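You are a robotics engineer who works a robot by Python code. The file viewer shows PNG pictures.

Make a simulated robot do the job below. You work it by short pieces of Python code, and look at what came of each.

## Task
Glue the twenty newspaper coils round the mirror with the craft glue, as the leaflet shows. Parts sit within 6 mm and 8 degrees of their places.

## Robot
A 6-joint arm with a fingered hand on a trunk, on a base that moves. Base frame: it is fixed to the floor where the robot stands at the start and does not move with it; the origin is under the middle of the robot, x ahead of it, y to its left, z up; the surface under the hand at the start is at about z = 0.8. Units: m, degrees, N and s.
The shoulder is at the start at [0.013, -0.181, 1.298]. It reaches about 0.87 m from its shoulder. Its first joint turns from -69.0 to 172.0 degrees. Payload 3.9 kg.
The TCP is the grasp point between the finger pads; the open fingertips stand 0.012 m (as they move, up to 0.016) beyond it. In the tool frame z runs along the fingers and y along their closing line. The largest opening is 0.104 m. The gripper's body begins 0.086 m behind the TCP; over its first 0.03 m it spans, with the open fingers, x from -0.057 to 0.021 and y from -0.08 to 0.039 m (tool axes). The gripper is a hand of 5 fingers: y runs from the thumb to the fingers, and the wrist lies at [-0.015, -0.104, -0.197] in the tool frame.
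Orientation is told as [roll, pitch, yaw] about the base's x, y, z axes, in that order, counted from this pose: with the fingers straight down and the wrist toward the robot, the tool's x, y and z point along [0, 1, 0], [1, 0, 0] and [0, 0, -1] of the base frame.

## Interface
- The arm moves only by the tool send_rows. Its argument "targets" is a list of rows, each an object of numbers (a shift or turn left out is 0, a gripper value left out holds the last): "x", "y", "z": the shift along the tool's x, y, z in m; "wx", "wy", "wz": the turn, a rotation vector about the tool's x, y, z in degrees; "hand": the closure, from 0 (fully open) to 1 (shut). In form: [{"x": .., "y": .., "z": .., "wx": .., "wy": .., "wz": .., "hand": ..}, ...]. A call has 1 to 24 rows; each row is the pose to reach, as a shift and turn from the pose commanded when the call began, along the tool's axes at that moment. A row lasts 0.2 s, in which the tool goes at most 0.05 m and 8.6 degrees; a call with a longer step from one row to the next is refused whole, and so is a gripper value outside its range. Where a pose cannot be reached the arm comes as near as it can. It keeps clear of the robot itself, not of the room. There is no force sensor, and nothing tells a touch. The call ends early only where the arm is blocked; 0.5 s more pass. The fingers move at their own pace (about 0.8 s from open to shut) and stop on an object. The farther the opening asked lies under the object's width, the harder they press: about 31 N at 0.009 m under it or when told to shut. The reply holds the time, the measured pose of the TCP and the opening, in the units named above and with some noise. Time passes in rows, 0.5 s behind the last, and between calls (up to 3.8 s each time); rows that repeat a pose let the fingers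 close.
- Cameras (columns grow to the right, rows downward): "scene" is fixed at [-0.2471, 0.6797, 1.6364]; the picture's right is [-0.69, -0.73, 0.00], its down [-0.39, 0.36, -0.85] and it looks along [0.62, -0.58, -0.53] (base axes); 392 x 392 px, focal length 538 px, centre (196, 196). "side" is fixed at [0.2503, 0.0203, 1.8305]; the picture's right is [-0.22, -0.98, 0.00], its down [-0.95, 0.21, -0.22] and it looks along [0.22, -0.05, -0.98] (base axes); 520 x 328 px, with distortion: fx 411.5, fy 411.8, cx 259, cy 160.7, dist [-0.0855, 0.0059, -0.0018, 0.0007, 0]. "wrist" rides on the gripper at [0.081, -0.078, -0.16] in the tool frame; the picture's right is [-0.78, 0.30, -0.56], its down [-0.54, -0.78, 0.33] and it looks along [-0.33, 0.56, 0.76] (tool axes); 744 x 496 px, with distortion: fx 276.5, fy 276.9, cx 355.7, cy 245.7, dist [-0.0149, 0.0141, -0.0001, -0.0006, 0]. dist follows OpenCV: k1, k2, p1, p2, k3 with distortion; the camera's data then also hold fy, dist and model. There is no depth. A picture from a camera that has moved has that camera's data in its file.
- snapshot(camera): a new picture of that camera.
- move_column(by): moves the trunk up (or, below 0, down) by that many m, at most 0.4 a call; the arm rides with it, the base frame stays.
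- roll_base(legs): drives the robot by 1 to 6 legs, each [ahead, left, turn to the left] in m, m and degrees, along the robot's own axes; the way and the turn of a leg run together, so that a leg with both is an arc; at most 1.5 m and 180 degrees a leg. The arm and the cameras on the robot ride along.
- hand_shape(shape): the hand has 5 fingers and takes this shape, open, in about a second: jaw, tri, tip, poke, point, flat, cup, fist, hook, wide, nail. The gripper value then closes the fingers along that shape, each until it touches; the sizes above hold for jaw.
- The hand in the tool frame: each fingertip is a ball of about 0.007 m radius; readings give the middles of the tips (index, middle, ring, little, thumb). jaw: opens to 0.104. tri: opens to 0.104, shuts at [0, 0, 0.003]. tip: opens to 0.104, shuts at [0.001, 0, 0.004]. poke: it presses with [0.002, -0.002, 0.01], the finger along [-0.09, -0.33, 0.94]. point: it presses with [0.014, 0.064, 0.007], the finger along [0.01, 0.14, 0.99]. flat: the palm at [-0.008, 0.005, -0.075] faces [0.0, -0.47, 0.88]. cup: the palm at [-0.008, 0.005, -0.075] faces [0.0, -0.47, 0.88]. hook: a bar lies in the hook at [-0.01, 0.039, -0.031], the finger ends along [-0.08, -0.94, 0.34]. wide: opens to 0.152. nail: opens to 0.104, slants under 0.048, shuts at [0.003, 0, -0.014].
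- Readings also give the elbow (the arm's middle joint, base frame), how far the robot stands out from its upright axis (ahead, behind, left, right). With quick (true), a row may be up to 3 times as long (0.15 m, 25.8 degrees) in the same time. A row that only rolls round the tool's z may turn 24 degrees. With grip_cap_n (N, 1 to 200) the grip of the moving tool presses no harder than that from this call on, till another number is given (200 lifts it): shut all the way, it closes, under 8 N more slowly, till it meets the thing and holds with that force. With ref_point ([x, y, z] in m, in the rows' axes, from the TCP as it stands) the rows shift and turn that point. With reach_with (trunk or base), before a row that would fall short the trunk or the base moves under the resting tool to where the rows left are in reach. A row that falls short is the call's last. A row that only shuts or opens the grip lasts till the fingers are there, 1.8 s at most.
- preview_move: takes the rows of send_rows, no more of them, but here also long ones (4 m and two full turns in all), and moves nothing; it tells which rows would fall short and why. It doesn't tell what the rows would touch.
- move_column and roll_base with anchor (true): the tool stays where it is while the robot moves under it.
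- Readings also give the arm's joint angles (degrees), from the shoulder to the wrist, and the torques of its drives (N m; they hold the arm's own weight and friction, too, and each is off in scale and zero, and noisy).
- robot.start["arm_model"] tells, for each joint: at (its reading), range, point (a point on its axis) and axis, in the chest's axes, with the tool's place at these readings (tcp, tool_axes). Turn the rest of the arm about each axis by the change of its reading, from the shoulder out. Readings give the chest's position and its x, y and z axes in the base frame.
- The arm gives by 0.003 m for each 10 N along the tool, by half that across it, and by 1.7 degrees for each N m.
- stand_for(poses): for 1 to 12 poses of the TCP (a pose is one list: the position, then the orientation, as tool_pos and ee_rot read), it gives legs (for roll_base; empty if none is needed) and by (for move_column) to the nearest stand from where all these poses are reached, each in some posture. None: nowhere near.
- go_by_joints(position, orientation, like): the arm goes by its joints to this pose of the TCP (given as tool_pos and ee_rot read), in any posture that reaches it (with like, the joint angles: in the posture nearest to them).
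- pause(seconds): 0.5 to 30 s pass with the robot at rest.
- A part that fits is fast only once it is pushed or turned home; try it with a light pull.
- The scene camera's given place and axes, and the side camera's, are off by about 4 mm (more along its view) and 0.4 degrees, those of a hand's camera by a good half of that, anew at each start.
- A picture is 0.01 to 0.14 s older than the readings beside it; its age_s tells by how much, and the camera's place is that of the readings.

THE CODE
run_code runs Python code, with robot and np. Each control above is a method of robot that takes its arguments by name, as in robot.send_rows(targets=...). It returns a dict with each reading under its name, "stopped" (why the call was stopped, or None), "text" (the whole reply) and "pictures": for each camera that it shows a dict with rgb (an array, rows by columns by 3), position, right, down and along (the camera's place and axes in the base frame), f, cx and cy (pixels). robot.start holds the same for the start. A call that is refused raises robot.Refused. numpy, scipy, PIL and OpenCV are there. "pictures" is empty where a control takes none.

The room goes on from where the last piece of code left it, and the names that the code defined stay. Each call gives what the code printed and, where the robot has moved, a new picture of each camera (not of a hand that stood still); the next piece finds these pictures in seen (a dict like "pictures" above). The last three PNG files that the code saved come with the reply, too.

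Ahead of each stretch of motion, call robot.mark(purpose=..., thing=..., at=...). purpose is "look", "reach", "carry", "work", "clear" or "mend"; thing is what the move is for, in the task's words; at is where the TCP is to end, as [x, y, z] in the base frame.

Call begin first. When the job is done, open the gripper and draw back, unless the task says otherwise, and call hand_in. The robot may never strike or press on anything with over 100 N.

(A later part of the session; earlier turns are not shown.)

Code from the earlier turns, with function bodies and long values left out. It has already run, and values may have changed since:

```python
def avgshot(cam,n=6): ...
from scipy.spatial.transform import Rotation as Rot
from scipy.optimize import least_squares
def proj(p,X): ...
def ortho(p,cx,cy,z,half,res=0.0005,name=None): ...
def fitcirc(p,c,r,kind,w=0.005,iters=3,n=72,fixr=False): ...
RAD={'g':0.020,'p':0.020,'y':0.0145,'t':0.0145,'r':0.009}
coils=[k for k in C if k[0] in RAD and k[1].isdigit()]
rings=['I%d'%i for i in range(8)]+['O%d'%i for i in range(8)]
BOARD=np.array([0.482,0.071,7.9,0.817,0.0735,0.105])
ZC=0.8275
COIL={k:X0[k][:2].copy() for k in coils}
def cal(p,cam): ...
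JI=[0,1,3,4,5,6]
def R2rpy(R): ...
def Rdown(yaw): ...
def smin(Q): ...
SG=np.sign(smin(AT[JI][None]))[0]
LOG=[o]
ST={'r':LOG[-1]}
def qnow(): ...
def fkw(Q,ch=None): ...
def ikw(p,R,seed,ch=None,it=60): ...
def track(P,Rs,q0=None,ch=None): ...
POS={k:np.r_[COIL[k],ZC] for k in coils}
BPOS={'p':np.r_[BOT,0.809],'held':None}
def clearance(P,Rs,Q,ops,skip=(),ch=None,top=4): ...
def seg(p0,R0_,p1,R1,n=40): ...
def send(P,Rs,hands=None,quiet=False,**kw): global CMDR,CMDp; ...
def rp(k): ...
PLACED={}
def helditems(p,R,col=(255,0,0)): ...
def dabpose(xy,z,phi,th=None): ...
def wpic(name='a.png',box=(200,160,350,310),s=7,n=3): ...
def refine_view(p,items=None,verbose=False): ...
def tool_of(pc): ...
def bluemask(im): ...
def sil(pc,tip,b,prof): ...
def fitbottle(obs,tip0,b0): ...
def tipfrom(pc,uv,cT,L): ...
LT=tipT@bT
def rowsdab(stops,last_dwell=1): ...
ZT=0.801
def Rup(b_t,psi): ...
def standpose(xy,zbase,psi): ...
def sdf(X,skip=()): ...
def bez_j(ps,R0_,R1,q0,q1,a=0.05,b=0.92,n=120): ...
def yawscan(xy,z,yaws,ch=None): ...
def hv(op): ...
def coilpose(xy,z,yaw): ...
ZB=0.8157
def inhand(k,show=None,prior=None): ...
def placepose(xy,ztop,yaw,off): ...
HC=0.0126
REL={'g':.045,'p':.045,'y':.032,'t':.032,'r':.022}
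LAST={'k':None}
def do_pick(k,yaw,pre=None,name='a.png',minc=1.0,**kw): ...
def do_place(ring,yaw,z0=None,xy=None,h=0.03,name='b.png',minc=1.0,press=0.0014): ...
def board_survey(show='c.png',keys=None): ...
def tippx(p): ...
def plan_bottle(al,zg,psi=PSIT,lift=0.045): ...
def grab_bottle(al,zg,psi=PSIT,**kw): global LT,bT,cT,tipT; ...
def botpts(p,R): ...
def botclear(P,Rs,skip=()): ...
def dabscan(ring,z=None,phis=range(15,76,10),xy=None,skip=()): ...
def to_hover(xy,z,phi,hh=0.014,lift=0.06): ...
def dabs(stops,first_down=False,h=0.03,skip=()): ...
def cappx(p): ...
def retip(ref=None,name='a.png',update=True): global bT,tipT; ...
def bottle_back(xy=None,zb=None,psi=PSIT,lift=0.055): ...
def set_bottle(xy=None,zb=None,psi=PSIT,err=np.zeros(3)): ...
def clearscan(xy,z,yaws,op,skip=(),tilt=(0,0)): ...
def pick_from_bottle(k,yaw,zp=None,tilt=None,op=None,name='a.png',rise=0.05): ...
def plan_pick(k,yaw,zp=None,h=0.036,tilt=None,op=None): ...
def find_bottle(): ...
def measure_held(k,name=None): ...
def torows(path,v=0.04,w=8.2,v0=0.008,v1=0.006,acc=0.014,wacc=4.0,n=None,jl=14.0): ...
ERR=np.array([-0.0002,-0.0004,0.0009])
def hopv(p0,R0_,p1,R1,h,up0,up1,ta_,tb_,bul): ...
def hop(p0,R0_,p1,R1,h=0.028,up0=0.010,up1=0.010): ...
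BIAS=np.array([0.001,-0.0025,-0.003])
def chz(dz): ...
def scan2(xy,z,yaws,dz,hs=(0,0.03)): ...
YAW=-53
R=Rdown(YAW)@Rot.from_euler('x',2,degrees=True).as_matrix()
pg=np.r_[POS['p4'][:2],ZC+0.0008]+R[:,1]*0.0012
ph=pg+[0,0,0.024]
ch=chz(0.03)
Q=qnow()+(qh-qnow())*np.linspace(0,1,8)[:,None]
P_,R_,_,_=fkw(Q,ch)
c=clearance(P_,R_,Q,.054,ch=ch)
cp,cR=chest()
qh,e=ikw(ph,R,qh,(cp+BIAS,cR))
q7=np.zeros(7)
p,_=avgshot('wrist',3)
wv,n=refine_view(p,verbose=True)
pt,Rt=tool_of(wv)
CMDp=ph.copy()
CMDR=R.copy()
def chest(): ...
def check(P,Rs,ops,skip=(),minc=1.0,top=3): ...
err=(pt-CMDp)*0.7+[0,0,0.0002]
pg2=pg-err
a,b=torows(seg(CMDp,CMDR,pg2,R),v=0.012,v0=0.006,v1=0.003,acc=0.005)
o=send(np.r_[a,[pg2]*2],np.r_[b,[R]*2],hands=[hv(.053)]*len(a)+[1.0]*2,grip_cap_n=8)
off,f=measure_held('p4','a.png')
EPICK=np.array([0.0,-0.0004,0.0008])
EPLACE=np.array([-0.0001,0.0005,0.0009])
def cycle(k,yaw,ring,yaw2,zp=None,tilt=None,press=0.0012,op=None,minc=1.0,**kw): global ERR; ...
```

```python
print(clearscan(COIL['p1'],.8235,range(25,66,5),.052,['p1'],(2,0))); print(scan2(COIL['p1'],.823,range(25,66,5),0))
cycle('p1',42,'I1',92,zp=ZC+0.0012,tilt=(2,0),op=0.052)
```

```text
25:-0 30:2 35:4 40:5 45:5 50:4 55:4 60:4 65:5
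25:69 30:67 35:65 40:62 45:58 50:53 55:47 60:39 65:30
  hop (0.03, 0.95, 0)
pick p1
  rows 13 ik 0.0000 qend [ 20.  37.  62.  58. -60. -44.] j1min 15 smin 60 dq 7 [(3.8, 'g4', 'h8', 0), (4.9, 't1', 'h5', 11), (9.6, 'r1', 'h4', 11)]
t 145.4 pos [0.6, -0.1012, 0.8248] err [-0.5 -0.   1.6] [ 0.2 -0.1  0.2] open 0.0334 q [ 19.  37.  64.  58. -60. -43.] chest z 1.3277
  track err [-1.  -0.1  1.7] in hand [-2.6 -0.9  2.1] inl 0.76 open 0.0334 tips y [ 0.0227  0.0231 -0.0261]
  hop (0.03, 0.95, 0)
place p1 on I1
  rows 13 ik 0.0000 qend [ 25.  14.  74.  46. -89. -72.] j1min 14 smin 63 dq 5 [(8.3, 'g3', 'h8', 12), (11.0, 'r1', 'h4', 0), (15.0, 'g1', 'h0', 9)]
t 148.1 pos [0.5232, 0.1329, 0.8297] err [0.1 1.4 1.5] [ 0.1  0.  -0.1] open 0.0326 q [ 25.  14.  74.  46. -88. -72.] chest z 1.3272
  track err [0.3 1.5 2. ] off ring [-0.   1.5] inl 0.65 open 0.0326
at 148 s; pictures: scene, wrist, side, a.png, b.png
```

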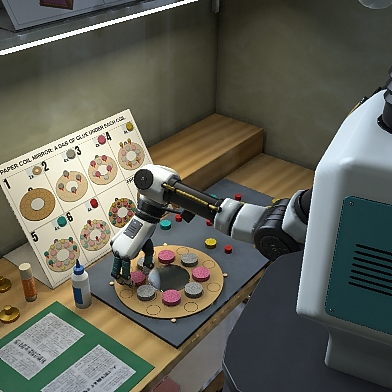

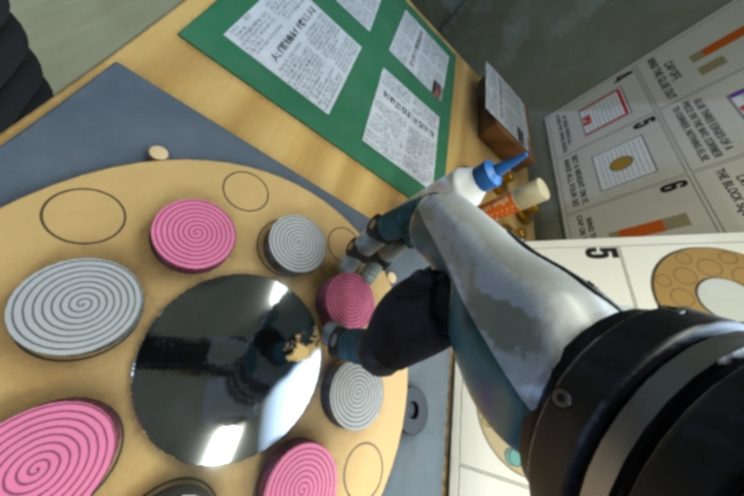

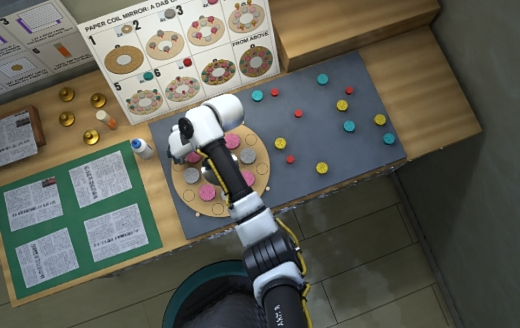

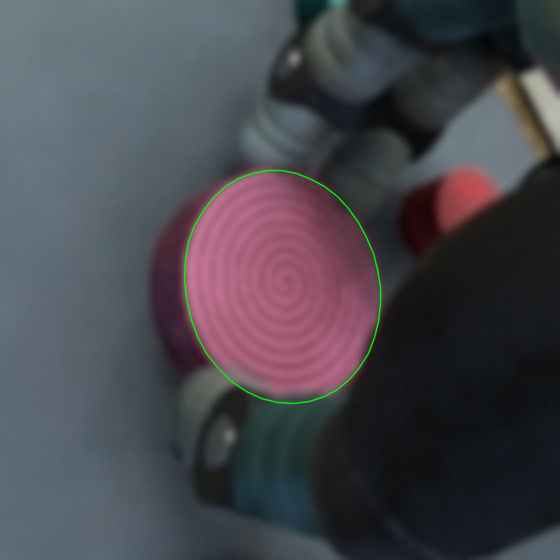

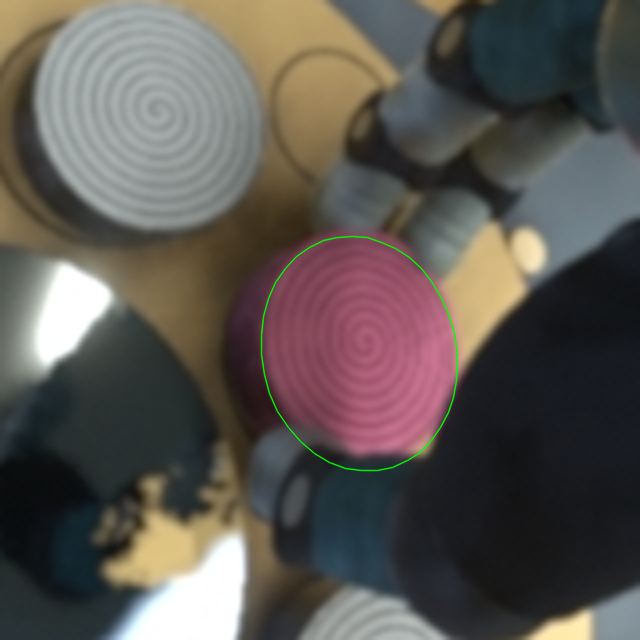

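```python
def survey_wrist(update=True):
    p,_=avgshot('wrist',4); wv,n=refine_view(p,rings+[k for k in coils if k not in PLACED],verbose=True); out={}
    for k,ring in PLACED.items():
        c=np.r_[rp(ring),ZB+HC*(2 if k[0]=='r' else 1)]; uv=proj(wv,c)[0]
        if not(5<uv[0]<739 and 5<uv[1]<491) or (c-wv['position'])@wv['along']<0.05: continue
        f=fitcirc(wv,POS[k],RAD[k[0]],'top',w=0.004,fixr=True)
        if f and f['inl']>0.6:
            out[k]=(ring,((f['c']-c)[:2]*1e3).round(1).tolist(),round(f['inl'],2))
            if update: POS[k]=f['c']
    return out
print(survey_wrist())
```

```text
refine n 4 [-0.84  0.14 -1.18  0.03 -0.05 -0.07] res 0.09
{'g3': ('I0', [-1.0, -0.5], 0.62), 'g4': ('I4', [-0.5, 1.5], 0.76), 'g1': ('I2', [2.6, 1.1], 0.9), 'p2': ('I3', [0.4, -1.0], 0.83), 'p1': ('I1', [-0.1, 1.4], 0.65)}
at 148 s; pictures: none, as the robot has not moved
```

```python
ERR=EPICK; DC0=np.array([1.0,0.8])
grab_bottle(19,0.861)
TH=41
for k in ('O0','O7','O4','O3'): dabscan(k)
```

```text
rows 4 ik 0.0000 qend [ 24.  18.  79.  55. -87. -60.] j1min 14 smin 85 dq 7 [(7.9, 'g3', 'h8', 0), (15.1, 'g1', 'h0', 0), (45.9, 'p4', 'h8', 0)]
  rows 15 ik 0.0000 qend [ 18.  13.  67.  86. -43.  -3.] j1min 13 smin 44 dq 12 [(12.7, 'p1', 'h15', 14), (13.8, 'bottle', 'h9', 14), (14.5, 'table', 'h26', 14), (19.6, 'board', 'h14', 14)]
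t 154.9 pos [0.5619, 0.2546, 0.8618] err [0.6 1.8 0.7] [-0.   0.1  0.1] open 0.0288 q [ 17.  13.  67.  85. -43.  -3.] chest z 1.3272
[[0.0088, 0.0194, 0.0048], [-0.0089, 0.0197, 0.0046]] [-0.0007, -0.024, 0.0032]
  track err [0.3 1.1 0.2] 1
  tip px [285.0444 239.8475] tipT [ 0.061  -0.003  -0.0238] b world [-0.0142 -0.0601  0.9981] L 0.06570257232455878
O0  | 15: s-1 b28 h4 | 25: s6 b29 h4 | 35: s22 b29 h6 | 45: s40 b28 h4 | 55: s38 b27 h5 | 65: s7 b26 h4 | 75: s-99 b23 h8
O7  | 15: s28 b27 h4 | 25: s42 b25 h5 | 35: s46 b22 h14 | 45: s45 b19 h13 | 55: s17 b16 h13 | 65: s-99 b14 h10 | 75: s-99 b11 h12
O4  | 15: s11 b4 h12 | 25: s30 b5 h12 | 35: s46 b7 h12 | 45: s34 b6 h12 | 55: s24 b5 h12 | 65: s-99 b5 h12 | 75: s-99 b4 h12
O3  | 15: s-40 b3 h12 | 25: s-24 b3 h12 | 35: s0 b4 h12 | 45: s26 b5 h12 | 55: s51 b6 h12 | 65: s24 b8 h14 | 75: s-99 b10 h17
at 155 s; pictures: scene, wrist, side, a.png
```

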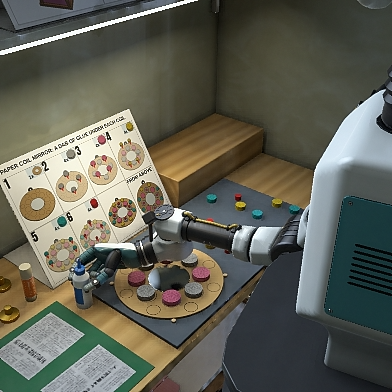

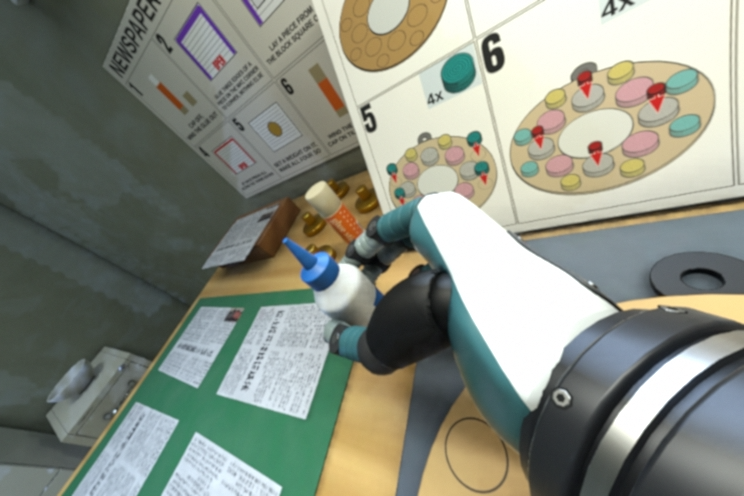

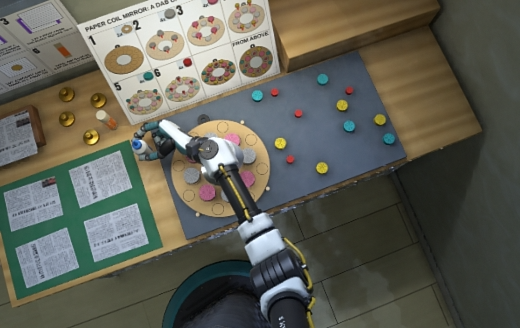

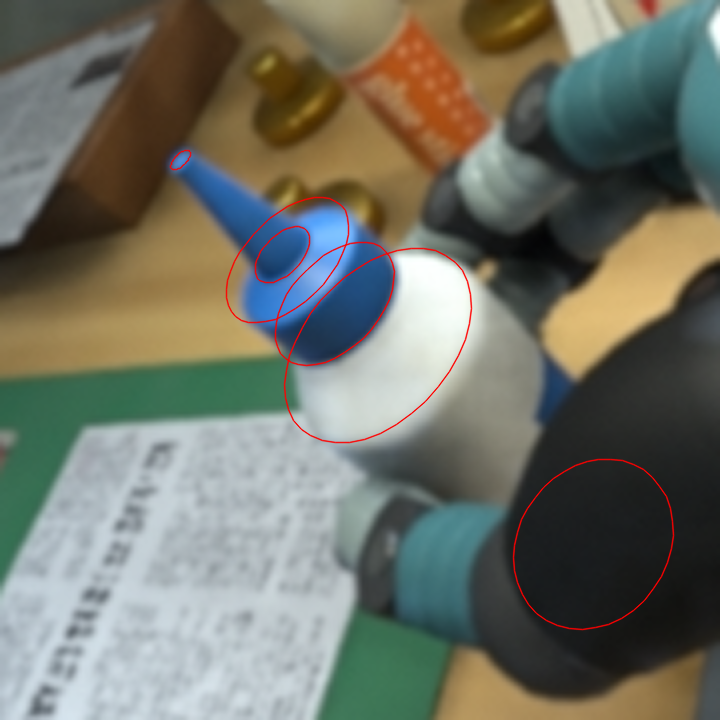

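```python
cT=np.array([0.0,-0.0018,0.0]); tipT,bT=tipfrom(cal(avgshot('wrist',1)[0],'wrist'),np.array([285.0,239.8]),cT,LT); BPOS['held']=(tipT,bT); print(tipT,CMDR@bT)
TH=42
pt,Rt=to_hover(rp('O0'),ZB,47)
for TH in (42,44):
    print(TH)
    for k in ('O0','O7','O4','O3'): dabscan(k,phis=range(25,66,5))
```

```text
[ 0.0611 -0.0032 -0.0242] [-0.0155 -0.048   0.9987]
  rows 24 ik 0.0000 qend [   6.   11.   91.   49.  -40. -145.] j1min 11 smin 47 dq 9 [(21.0, 'p3', 'cam', 23), (25.9, 'p1', 'h15', 0), (28.6, 'g2', 'cam', 23)]
  bottle clear (np.float64(29.0), 'p1')
t 160.2 pos [0.6018, 0.1586, 0.8779] err [-0.1 -0.7  0.1] [-0.  -0.1 -0.2] open 0.028 q [   6.   11.   91.   49.  -39. -145.] chest z 1.3272
  n 6 track err [-0.7 -0.3 -0.9] tip px [289.8 239.6] cap res [2.3 2.2] 1033 GOOD tip shift [-1.6 -0.4 -3.7] tip rel [-4.  -0.5 15.4] tilt 45.0
42
O0  | 25: s7 b29 h-2 | 30: s14 b29 h-2 | 35: s23 b29 h1 | 40: s31 b28 h-2 | 45: s40 b28 h-2 | 50: s43 b28 h-2 | 55: s25 b27 h-1 | 60: s9 b27 h-2 | 65: s-99 b26 h-2
O7  | 25: s42 b25 h-1 | 30: s44 b24 h5 | 35: s43 b22 h11 | 40: s42 b21 h10 | 45: s43 b19 h9 | 50: s23 b18 h9 | 55: s3 b16 h8 | 60: s-99 b15 h4 | 65: s-99 b14 h4
O4  | 25: s30 b4 h10 | 30: s43 b5 h10 | 35: s42 b7 h10 | 40: s36 b6 h10 | 45: s30 b6 h10 | 50: s25 b5 h10 | 55: s6 b5 h10 | 60: s-99 b4 h10 | 65: s-99 b4 h11
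O3  | 25: s-23 b3 h11 | 30: s-11 b3 h11 | 35: s1 b3 h11 | 40: s14 b4 h11 | 45: s28 b4 h11 | 50: s41 b5 h11 | 55: s38 b6 h12 | 60: s24 b7 h12 | 65: s11 b8 h14
44
O0  | 25: s6 b30 h4 | 30: s14 b29 h4 | 35: s22 b29 h6 | 40: s30 b28 h4 | 45: s38 b28 h4 | 50: s46 b28 h4 | 55: s34 b27 h4 | 60: s18 b27 h4 | 65: s2 b26 h4
O7  | 25: s42 b25 h4 | 30: s48 b24 h9 | 35: s47 b22 h11 | 40: s46 b21 h10 | 45: s46 b19 h9 | 50: s33 b18 h8 | 55: s13 b16 h8 | 60: s-99 b15 h8 | 65: s-99 b13 h9
O4  | 25: s30 b4 h8 | 30: s42 b5 h8 | 35: s48 b6 h8 | 40: s42 b6 h8 | 45: s36 b5 h8 | 50: s31 b4 h8 | 55: s27 b4 h8 | 60: s0 b4 h9 | 65: s-99 b4 h10
O3  | 25: s-24 b3 h10 | 30: s-13 b3 h10 | 35: s-1 b3 h10 | 40: s11 b3 h10 | 45: s24 b4 h10 | 50: s38 b5 h10 | 55: s48 b5 h10 | 60: s35 b6 h11 | 65: s21 b7 h12
at 160 s; pictures: scene, wrist, side, a.png
```

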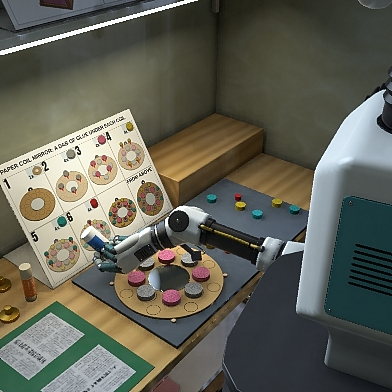

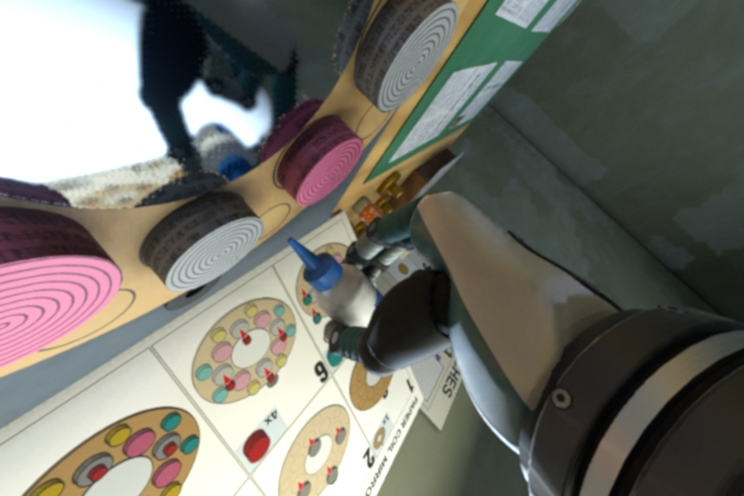

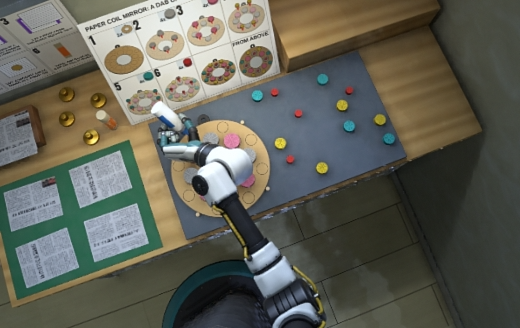

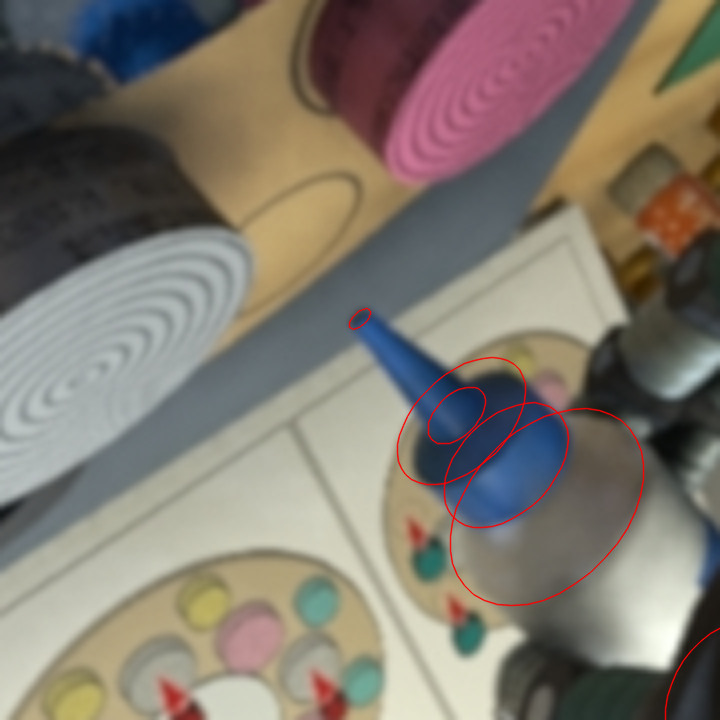

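```python
TH=44.5; DOFF=np.array([0.0008,0.0003,0.0003])
dabs([(rp('O0'),ZB,47)],first_down=True); retip(np.r_[rp('O0'),ZB],None,False); p=wpic(box=(240,190,350,300),s=8)
```

```text
rows 3 ik 0.0000 qend [   7.   11.   87.   52.  -38. -151.] j1min 11 smin 57 dq 4 [(5.5, 'p3', 'cam', 1), (13.6, 'g2', 'cam', 2), (18.1, 'board', 'cam', 1)]
  bottle clear (np.float64(27.3), 'p1')
t 161.0 pos [0.6039, 0.1625, 0.8654] err [-0.3  1.4  0.9] [ 0.4  0.3 -0.1] open 0.028 q [   7.   10.   88.   52.  -38. -150.] chest z 1.3272
  n 4 track err [-1.5  0.4  0.5] tip px [289.1 239.3] cap res [2.3 1.9] 1065 GOOD tip shift [0.3 0.3 0.6] tip rel [-0.4  1.2  2.7] tilt 43.8
at 161 s; pictures: scene, wrist, side, a.png
```

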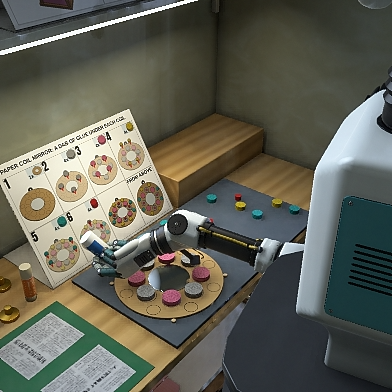

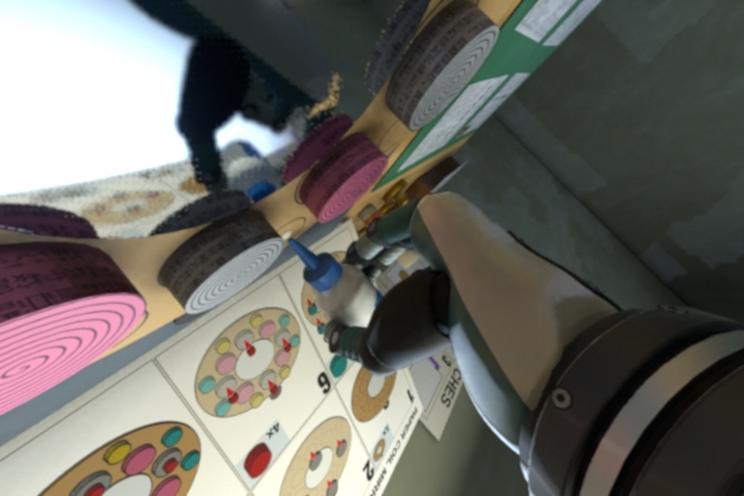

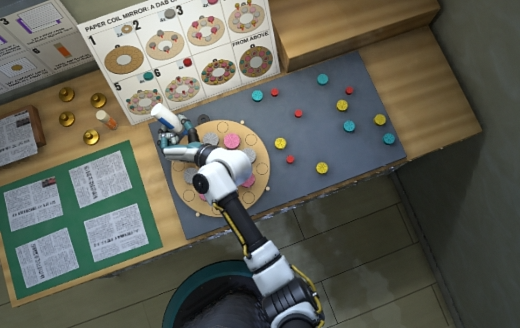

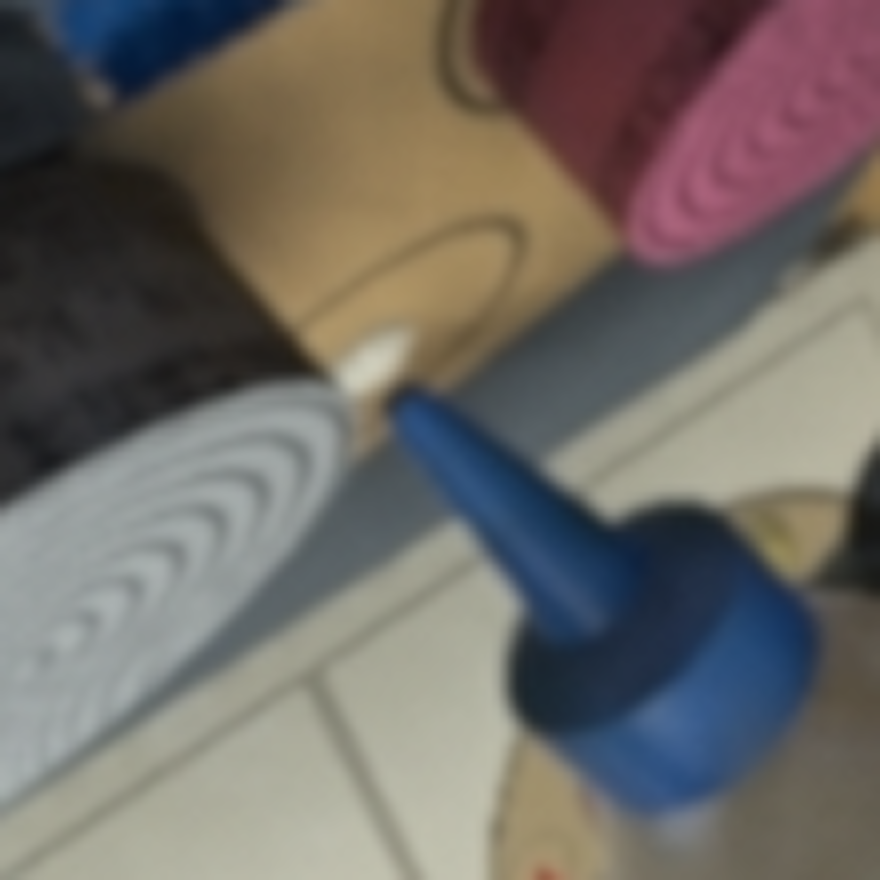

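```python
def outw(k,d): v=rp(k)-BOARD[:2]; return rp(k)+v/np.linalg.norm(v)*d
dabs([(rp('O7'),ZB,37),(outw('O4',.001),ZB,36)]); retip(np.r_[rp('O4'),ZB],None,False); p=wpic('a.png',box=(240,190,350,300),s=5)
dabs([(outw('O3',.001),ZB,55)]); retip(np.r_[rp('O3'),ZB],None,False); p=wpic('b.png',box=(240,190,350,300),s=5)
ortho(cal(avgshot('side',4)[0],'side'),*BOARD[:2],ZB,0.14,0.0004,'c.png');
```

```text
rows 20 ik 0.0000 qend [ -31.   17.  117.   35.  -19. -127.] j1min 11 smin 48 dq 6 [(7.9, 'g4', 'h1', 18), (10.6, 'g3', 'h3', 8), (11.6, 'p3', 'b0', 19)]
  bottle clear (np.float64(6.0), 'p3')
t 166.0 pos [0.4282, 0.0465, 0.8637] err [ 0.1  0.2 -0.8] [-0.1 -0.  -0.2] open 0.0274 q [ -31.   16.  116.   35.  -19. -128.] chest z 1.3285
  n 3 track err [-0.6 -0.3 -1.2] tip px [291.1 240.2] cap res [2.1 1.9] 1099 GOOD tip shift [-0.6 -0.5 -1.1] tip rel [-1.6 -0.7  2.4] tilt 45.6
  rows 8 ik 0.0000 qend [ -26.   13.  118.   57.  -37. -156.] j1min 13 smin 53 dq 9 [(10.5, 'p2', 'b0', 7), (18.8, 'g4', 'h1', 0), (21.2, 'board', 'h1', 7)]
  bottle clear (np.float64(5.3), 'p2')
t 167.7 pos [0.406, 0.1366, 0.8657] err [ 0.9 -0.9  1.2] [ 0.3 -0.1  0.1] open 0.0274 q [ -26.   14.  118.   58.  -36. -156.] chest z 1.3285
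  n 3 track err [ 1. -1.  0.] tip px [291.  239.1] cap res [3.7 2.6] 1060 DOUBT tip shift [-0.3  0.3 -0.6] tip rel [ 0.2 -0.1  2.8] tilt 44.6
at 168 s; pictures: scene, wrist, side, a.png, b.png, c.png
```

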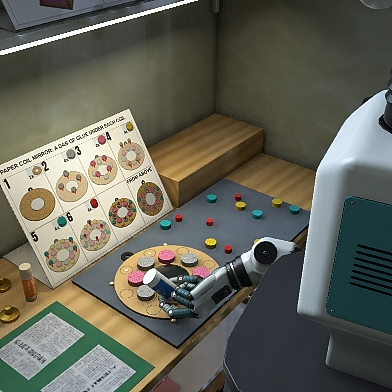

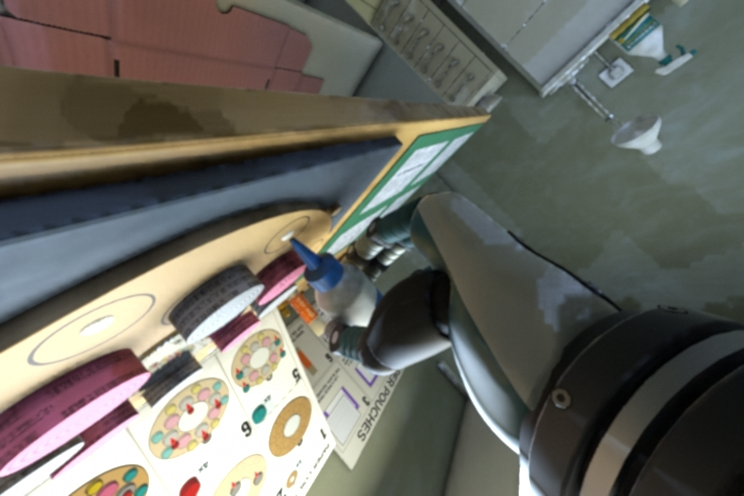

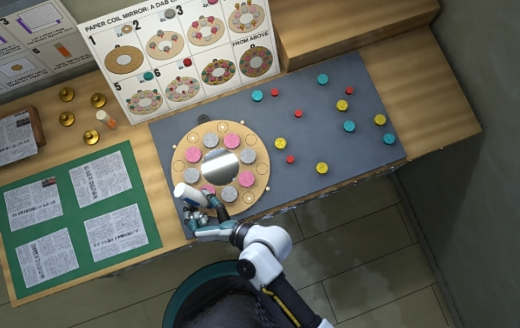

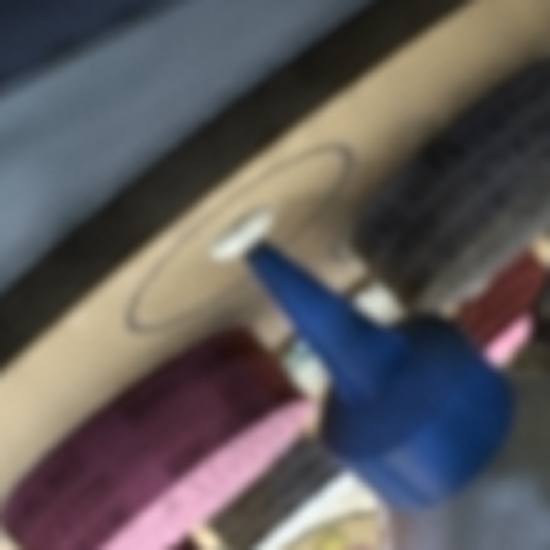

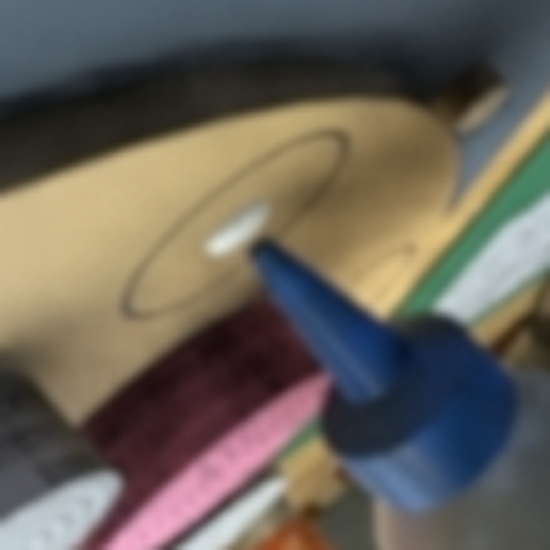

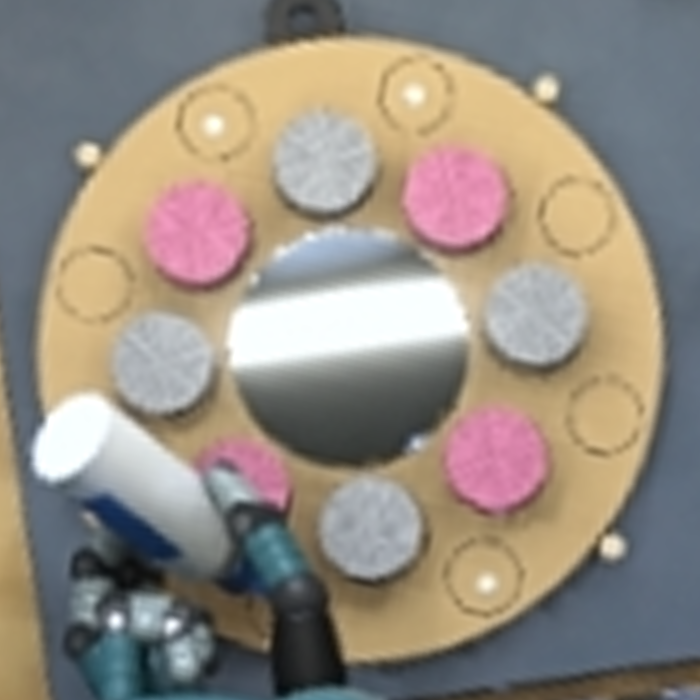

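```python
DC0=np.array([2.0,1.7]); TS=np.array([0.5630,0.2545])
pt,Rt=bottle_back()
for k in ('y1','y2','y3','y4'): print(k,COIL[k],scan2(COIL[k],.823,range(-60,81,20),0),'| clear',clearscan(COIL[k],.823,range(-60,81,20),.041,[k]))
for k,ys in (('O0',range(96,127,6)),('O7',range(52,89,6)),('O3',range(64,101,6)),('O4',range(103,140,6))): print(k,scan2(rp(k),.829,ys,0),'| clear',clearscan(rp(k),.829,ys,.032))
print('radial O0',scan2(rp('O0'),.829,range(24,38,3),0),clearscan(rp('O0'),.829,range(24,38,3),.030))
```

```text
rows 25 ik 0.0000 qend [ 16.  10.  74.  68. -44.  11.] j1min 10 smin 53 dq 11 [(23.2, 'p2', 'b0', 0), (38.3, 'p1', 'h15', 24), (44.7, 'g4', 'b0', 0)]
  bottle clear (np.float64(13.7), 'p2')
t 171.4 pos [0.4889, 0.1963, 0.918] err [ 1.4 -1.7  0.3] [-0.3 -0.1 -0. ] open 0.0273 q [ -3.  12. 113.  48. -51. -47.] chest z 1.3274
t 174.2 pos [0.5657, 0.2525, 0.8726] err [ 0.9 -2.2 -0.6] [ 0.2 -0.3  0.1] open 0.0274 q [ 16.  11.  75.  68. -44.  10.] chest z 1.3274
  n 1 track err [ 0.9 -2.  -0.6] tip px [295.2 236.2] cap res [-5.2  5.3] 1423 DOUBT tip shift [-1.2  2.1 -2.5] tip rel None tilt 2.9
  base [0.5641 0.2525 0.8124] axis [-0.0031 -0.0004  1.    ]
y1 [ 0.574  -0.2698] -60:76 -40:78 -20:64 0:50 20:41 40:-99 60:-99 80:-99 | clear  -60:31 -40:22 -20:15 0:11 20:13 40:19 60:28 80:37
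y2 [ 0.5153 -0.3566] -60:62 -40:53 -20:37 0:29 20:29 40:-99 60:-99 80:-99 | clear  -60:30 -40:21 -20:13 0:8 20:8 40:14 60:22 80:25
y3 [ 0.5088 -0.0894] -60:57 -40:70 -20:88 0:83 20:75 40:66 60:68 80:63 | clear  -60:33 -40:25 -20:16 0:8 20:6 40:9 60:17 80:23
y4 [ 0.4239 -0.177 ] -60:65 -40:53 -20:31 0:-99 20:-99 40:-99 60:16 80:38 | clear  -60:55 -40:63 -20:58 0:47 20:36 40:29 60:29 80:28
O0 96:50 102:38 108:23 114:-99 120:-99 126:-99 | clear  96:3 102:5 108:7 114:4 120:2 126:-1
O7 52:77 58:79 64:77 70:71 76:64 82:56 88:47 | clear  52:3 58:5 64:7 70:5 76:2 82:0 88:-2
O3 64:58 70:63 76:67 82:70 88:71 94:71 100:64 | clear  64:-2 70:-0 76:2 82:4 88:5 94:3 100:1
O4 103:70 109:72 115:58 121:42 127:26 133:11 139:-99 | clear  103:-4 109:-2 115:-0 121:2 127:4 133:6 139:4
radial O0 24:25 27:28 30:30 33:32 36:35  24:4 27:5 30:6 33:5 36:4
at 174 s; pictures: scene, wrist, side, a.png, b.png
```

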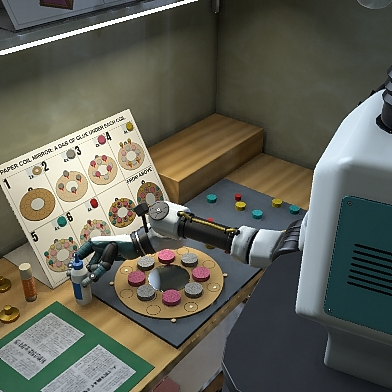

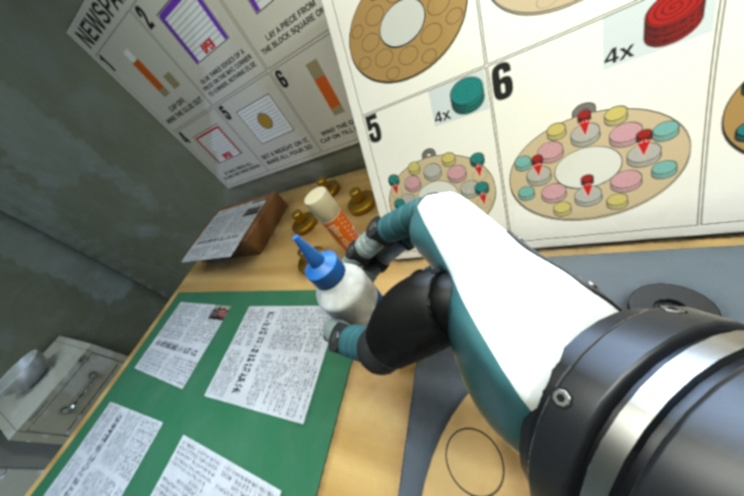

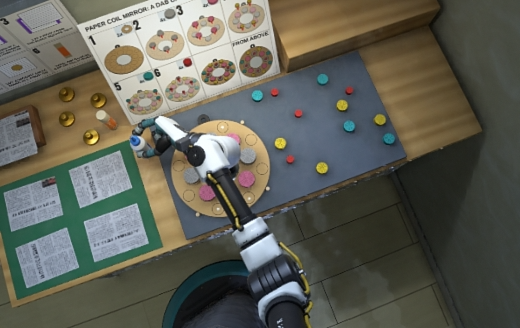

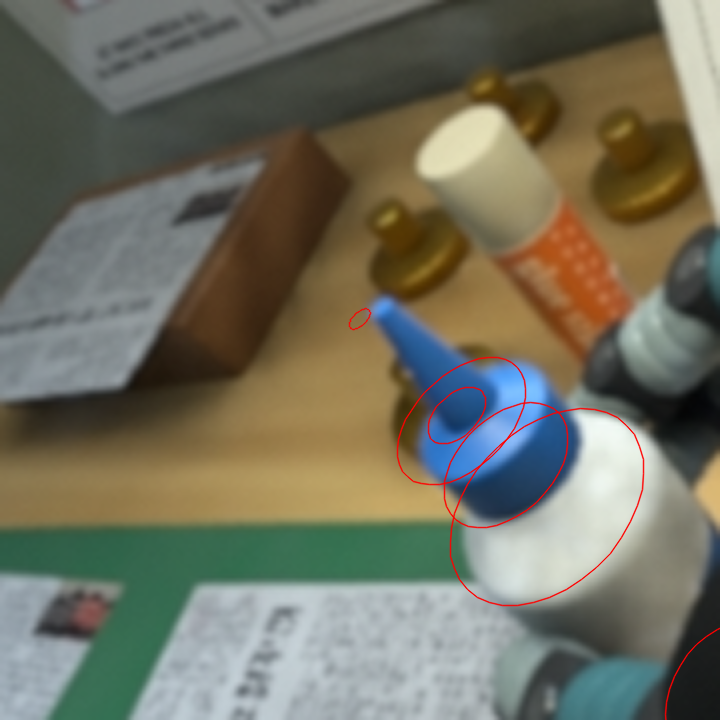

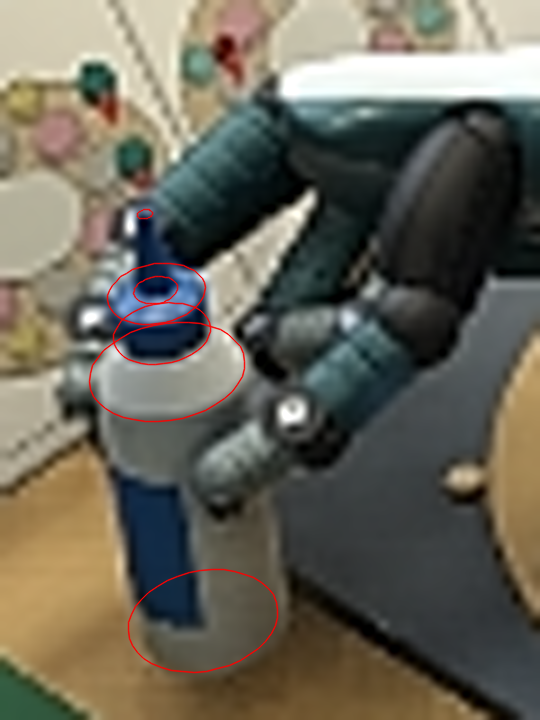

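```python
p,_=avgshot('wrist',3); wv,n=refine_view(p); pt,Rt=tool_of(wv); scn=cal(avgshot('scene',4)[0],'scene')
def fitbottle2(obs,tip0,b0):
    def f(x):
        b=x[3:]/np.linalg.norm(x[3:]); tip=x[:3]; g=Rt.T@(tip-b*LT-pt)
        return np.r_[np.concatenate([(proj(pc,tip-b*s)[0]-uv)*w for pc,s,uv,w in obs]),np.linalg.norm(x[3:])-1,(g-cT)/[.002,.002,.004]]
    o=least_squares(f,np.r_[tip0,b0]); print('res',o.fun.round(2)); return o.x[:3],o.x[3:]/np.linalg.norm(o.x[3:])
tipw,bw=fitbottle2([(wv,0,np.array([295.2,236.2]),1),(wv,.0295,np.array([200+500/4,160+441/4]),.7),(scn,.126,np.array([60+213/9,230+622/9]),2),(scn,.047,np.array([60+170/9,230+372/9]),2)],pt+Rt@tipT,Rt@bT)
print(tipw,bw); tipT=Rt.T@(tipw-pt); bT=Rt.T@bw; BPOS['held']=(tipT,bT); print(tipT,bT)
set_bottle(err=(pt-CMDp)*0.7)
```

```text
res [ 0.02  0.46 -0.38 -0.85  0.1   0.46  0.04 -0.58  0.   -0.75  0.05 -0.22]
[0.5665 0.2511 0.9374] [0.0363 0.0014 0.9993]
[ 0.0579 -0.0009 -0.029 ] [ 0.9039  0.0119 -0.4276]
t 176.5 pos [0.5642, 0.2581, 0.8631] err [0.3 0.5 0.7] [0.  0.1 0.1] open 0.0666 q [ 17.  11.  72.  72. -43.   4.] chest z 1.3274
  tip at [0.5614 0.2513 0.927 ]
at 177 s; pictures: scene, wrist, side, a.png
```

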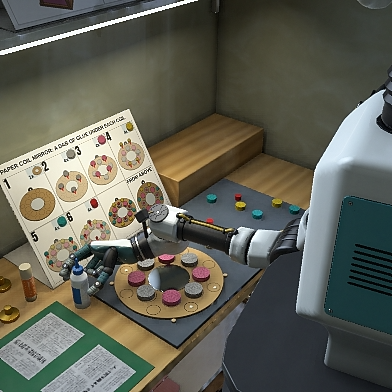

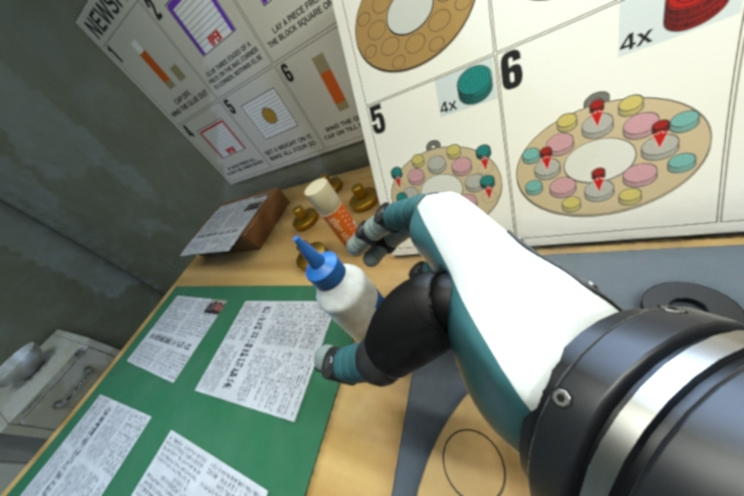

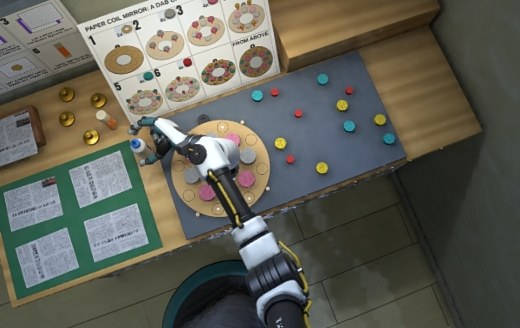

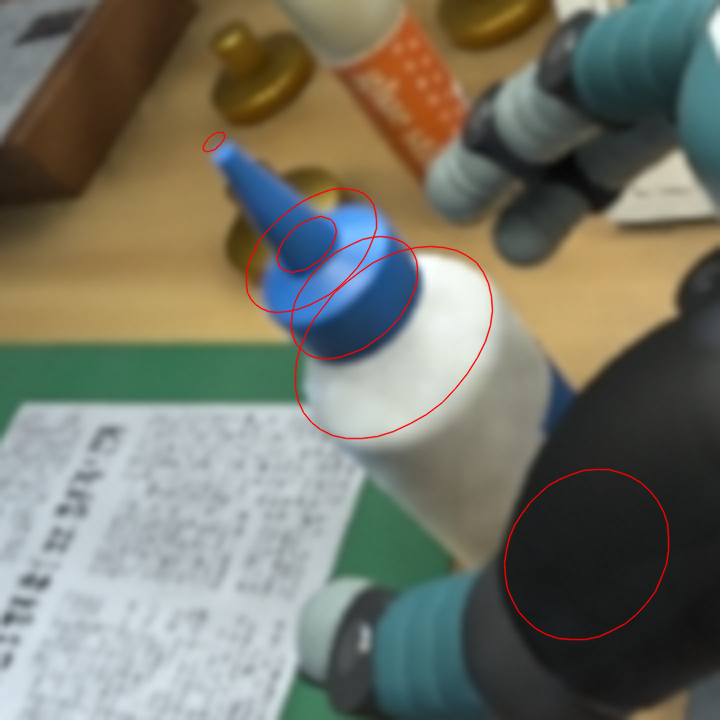

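```python
BPOS['p']=np.r_[0.5625,0.2535,ZT]; REL['y']=REL['t']=0.032; ERR=EPICK
pick_from_bottle('y3',78,zp=ZC+0.0008); b=find_bottle(); print('bottle',b); BPOS['p'][:2]=b[:2]
assert abs(LAST['off'][1])<0.0035
ERR=EPLACE; do_place('O4',126,press=0.0012); ERR=EPICK
```

```text
pick y3
  rows 16 ik 0.0000 qend [  9.  44.  74.  78. -74. -74.] j1min 12 smin 51 dq 9 [(12.8, 'bottle', 'h8', 0), (22.2, 'g2', 'h1', 15), (24.9, 'r4', 'h8', 15)]
t 181.9 pos [0.5089, -0.0871, 0.8234] err [0.2 0.7 0.6] [-0.  -0.1 -0. ] open 0.0202 q [  8.  44.  75.  79. -74. -74.] chest z 1.3283
  track err [-0.5 -0.4  0.4] in hand [-1.1  0.8  0.4] inl 0.69 open 0.0202 tips y [ 0.0169  0.0184 -0.0192]
bottle [0.5614 0.256  0.898 ]
  hop (0.03, 0.95, 0)
place y3 on O4
  rows 12 ik 0.0000 qend [   4.   30.   95.   68. -104.  -95.] j1min 30 smin 65 dq 6 [(5.6, 'g4', 'h4', 11), (9.4, 'p3', 'h8', 11), (18.6, 'g2', 'h4', 3)]
t 184.4 pos [0.3926, 0.0171, 0.8287] err [2.3 0.8 2.1] [ 0.2 -0.1  0.1] open 0.0206 q [   4.   30.   95.   68. -104.  -95.] chest z 1.3262
  track err [2.  1.1 0.9] off ring [2.3 0.5] inl 0.74 open 0.0206
at 184 s; pictures: scene, wrist, side, a.png, b.png
```

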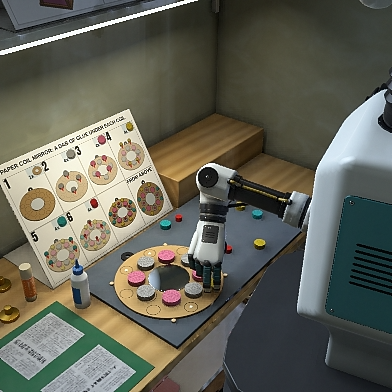

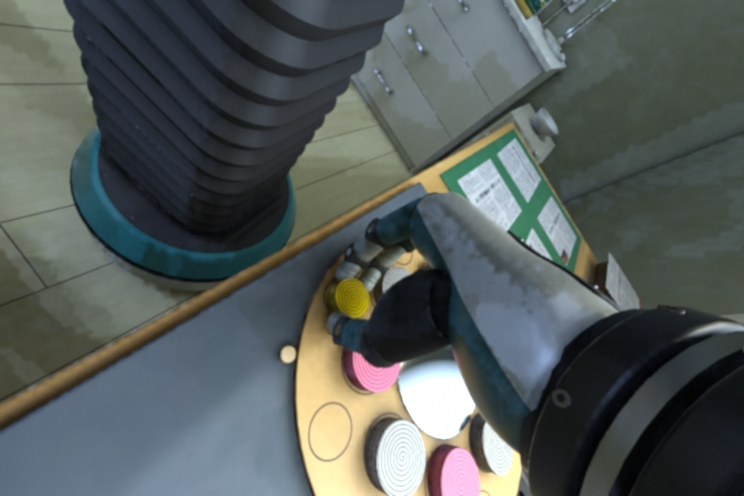

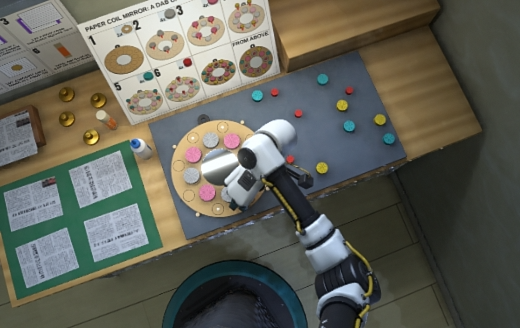

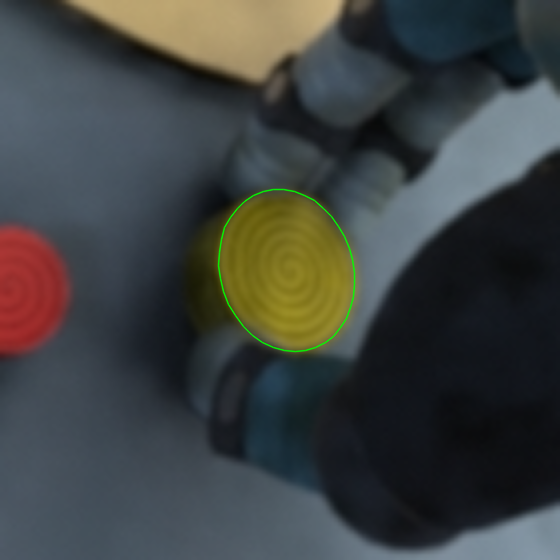

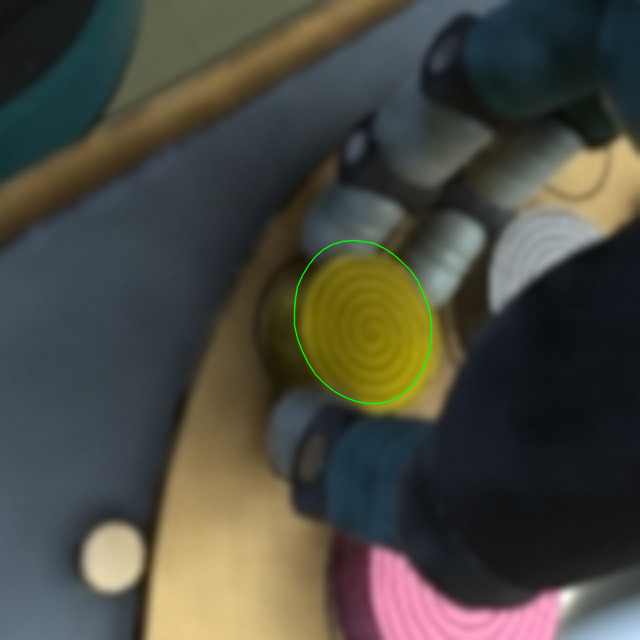

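```python
cycle('y1',10,'O3',87,zp=ZC+0.0009)
```

```text
hop (0.03, 0.95, 0)
pick y1
  rows 20 ik 0.0000 qend [  6.  50.  60.  63. -41. -18.] j1min 30 smin 46 dq 8 [(5.6, 'g4', 'h4', 0), (9.4, 'p3', 'h8', 0), (11.2, 't4', 'h8', 18)]
t 190.6 pos [0.5753, -0.2679, 0.8221] err [ 0.2  0.9 -0.8] [-0.  -0.3 -0.1] open 0.0207 q [  5.  50.  61.  63. -40. -17.] chest z 1.3272
  track err [ 0.1  0.5 -0.6] in hand [-1.2 -3.1 -0.5] inl 0.93 open 0.0207 tips y [ 0.0144  0.0157 -0.0234]
  hop (0.03, 0.95, 0)
place y1 on O3
  rows 16 ik 0.0000 qend [ -6.  20. 111.  51. -83. -57.] j1min 20 smin 47 dq 9 [(7.2, 'g4', 'h8', 15), (7.6, 'p2', 'h4', 12), (12.2, 'y3', 'h8', 9)]
t 194.0 pos [0.3764, 0.1019, 0.8288] err [-2.   1.1  3.1] [ 0.   0.1 -0. ] open 0.0208 q [ -6.  20. 111.  52. -83. -57.] chest z 1.3274
  track err [-1.5  0.2  1.7] off ring [-1.   1.5] inl 0.85 open 0.0208
at 194 s; pictures: scene, wrist, side, a.png, b.png
```

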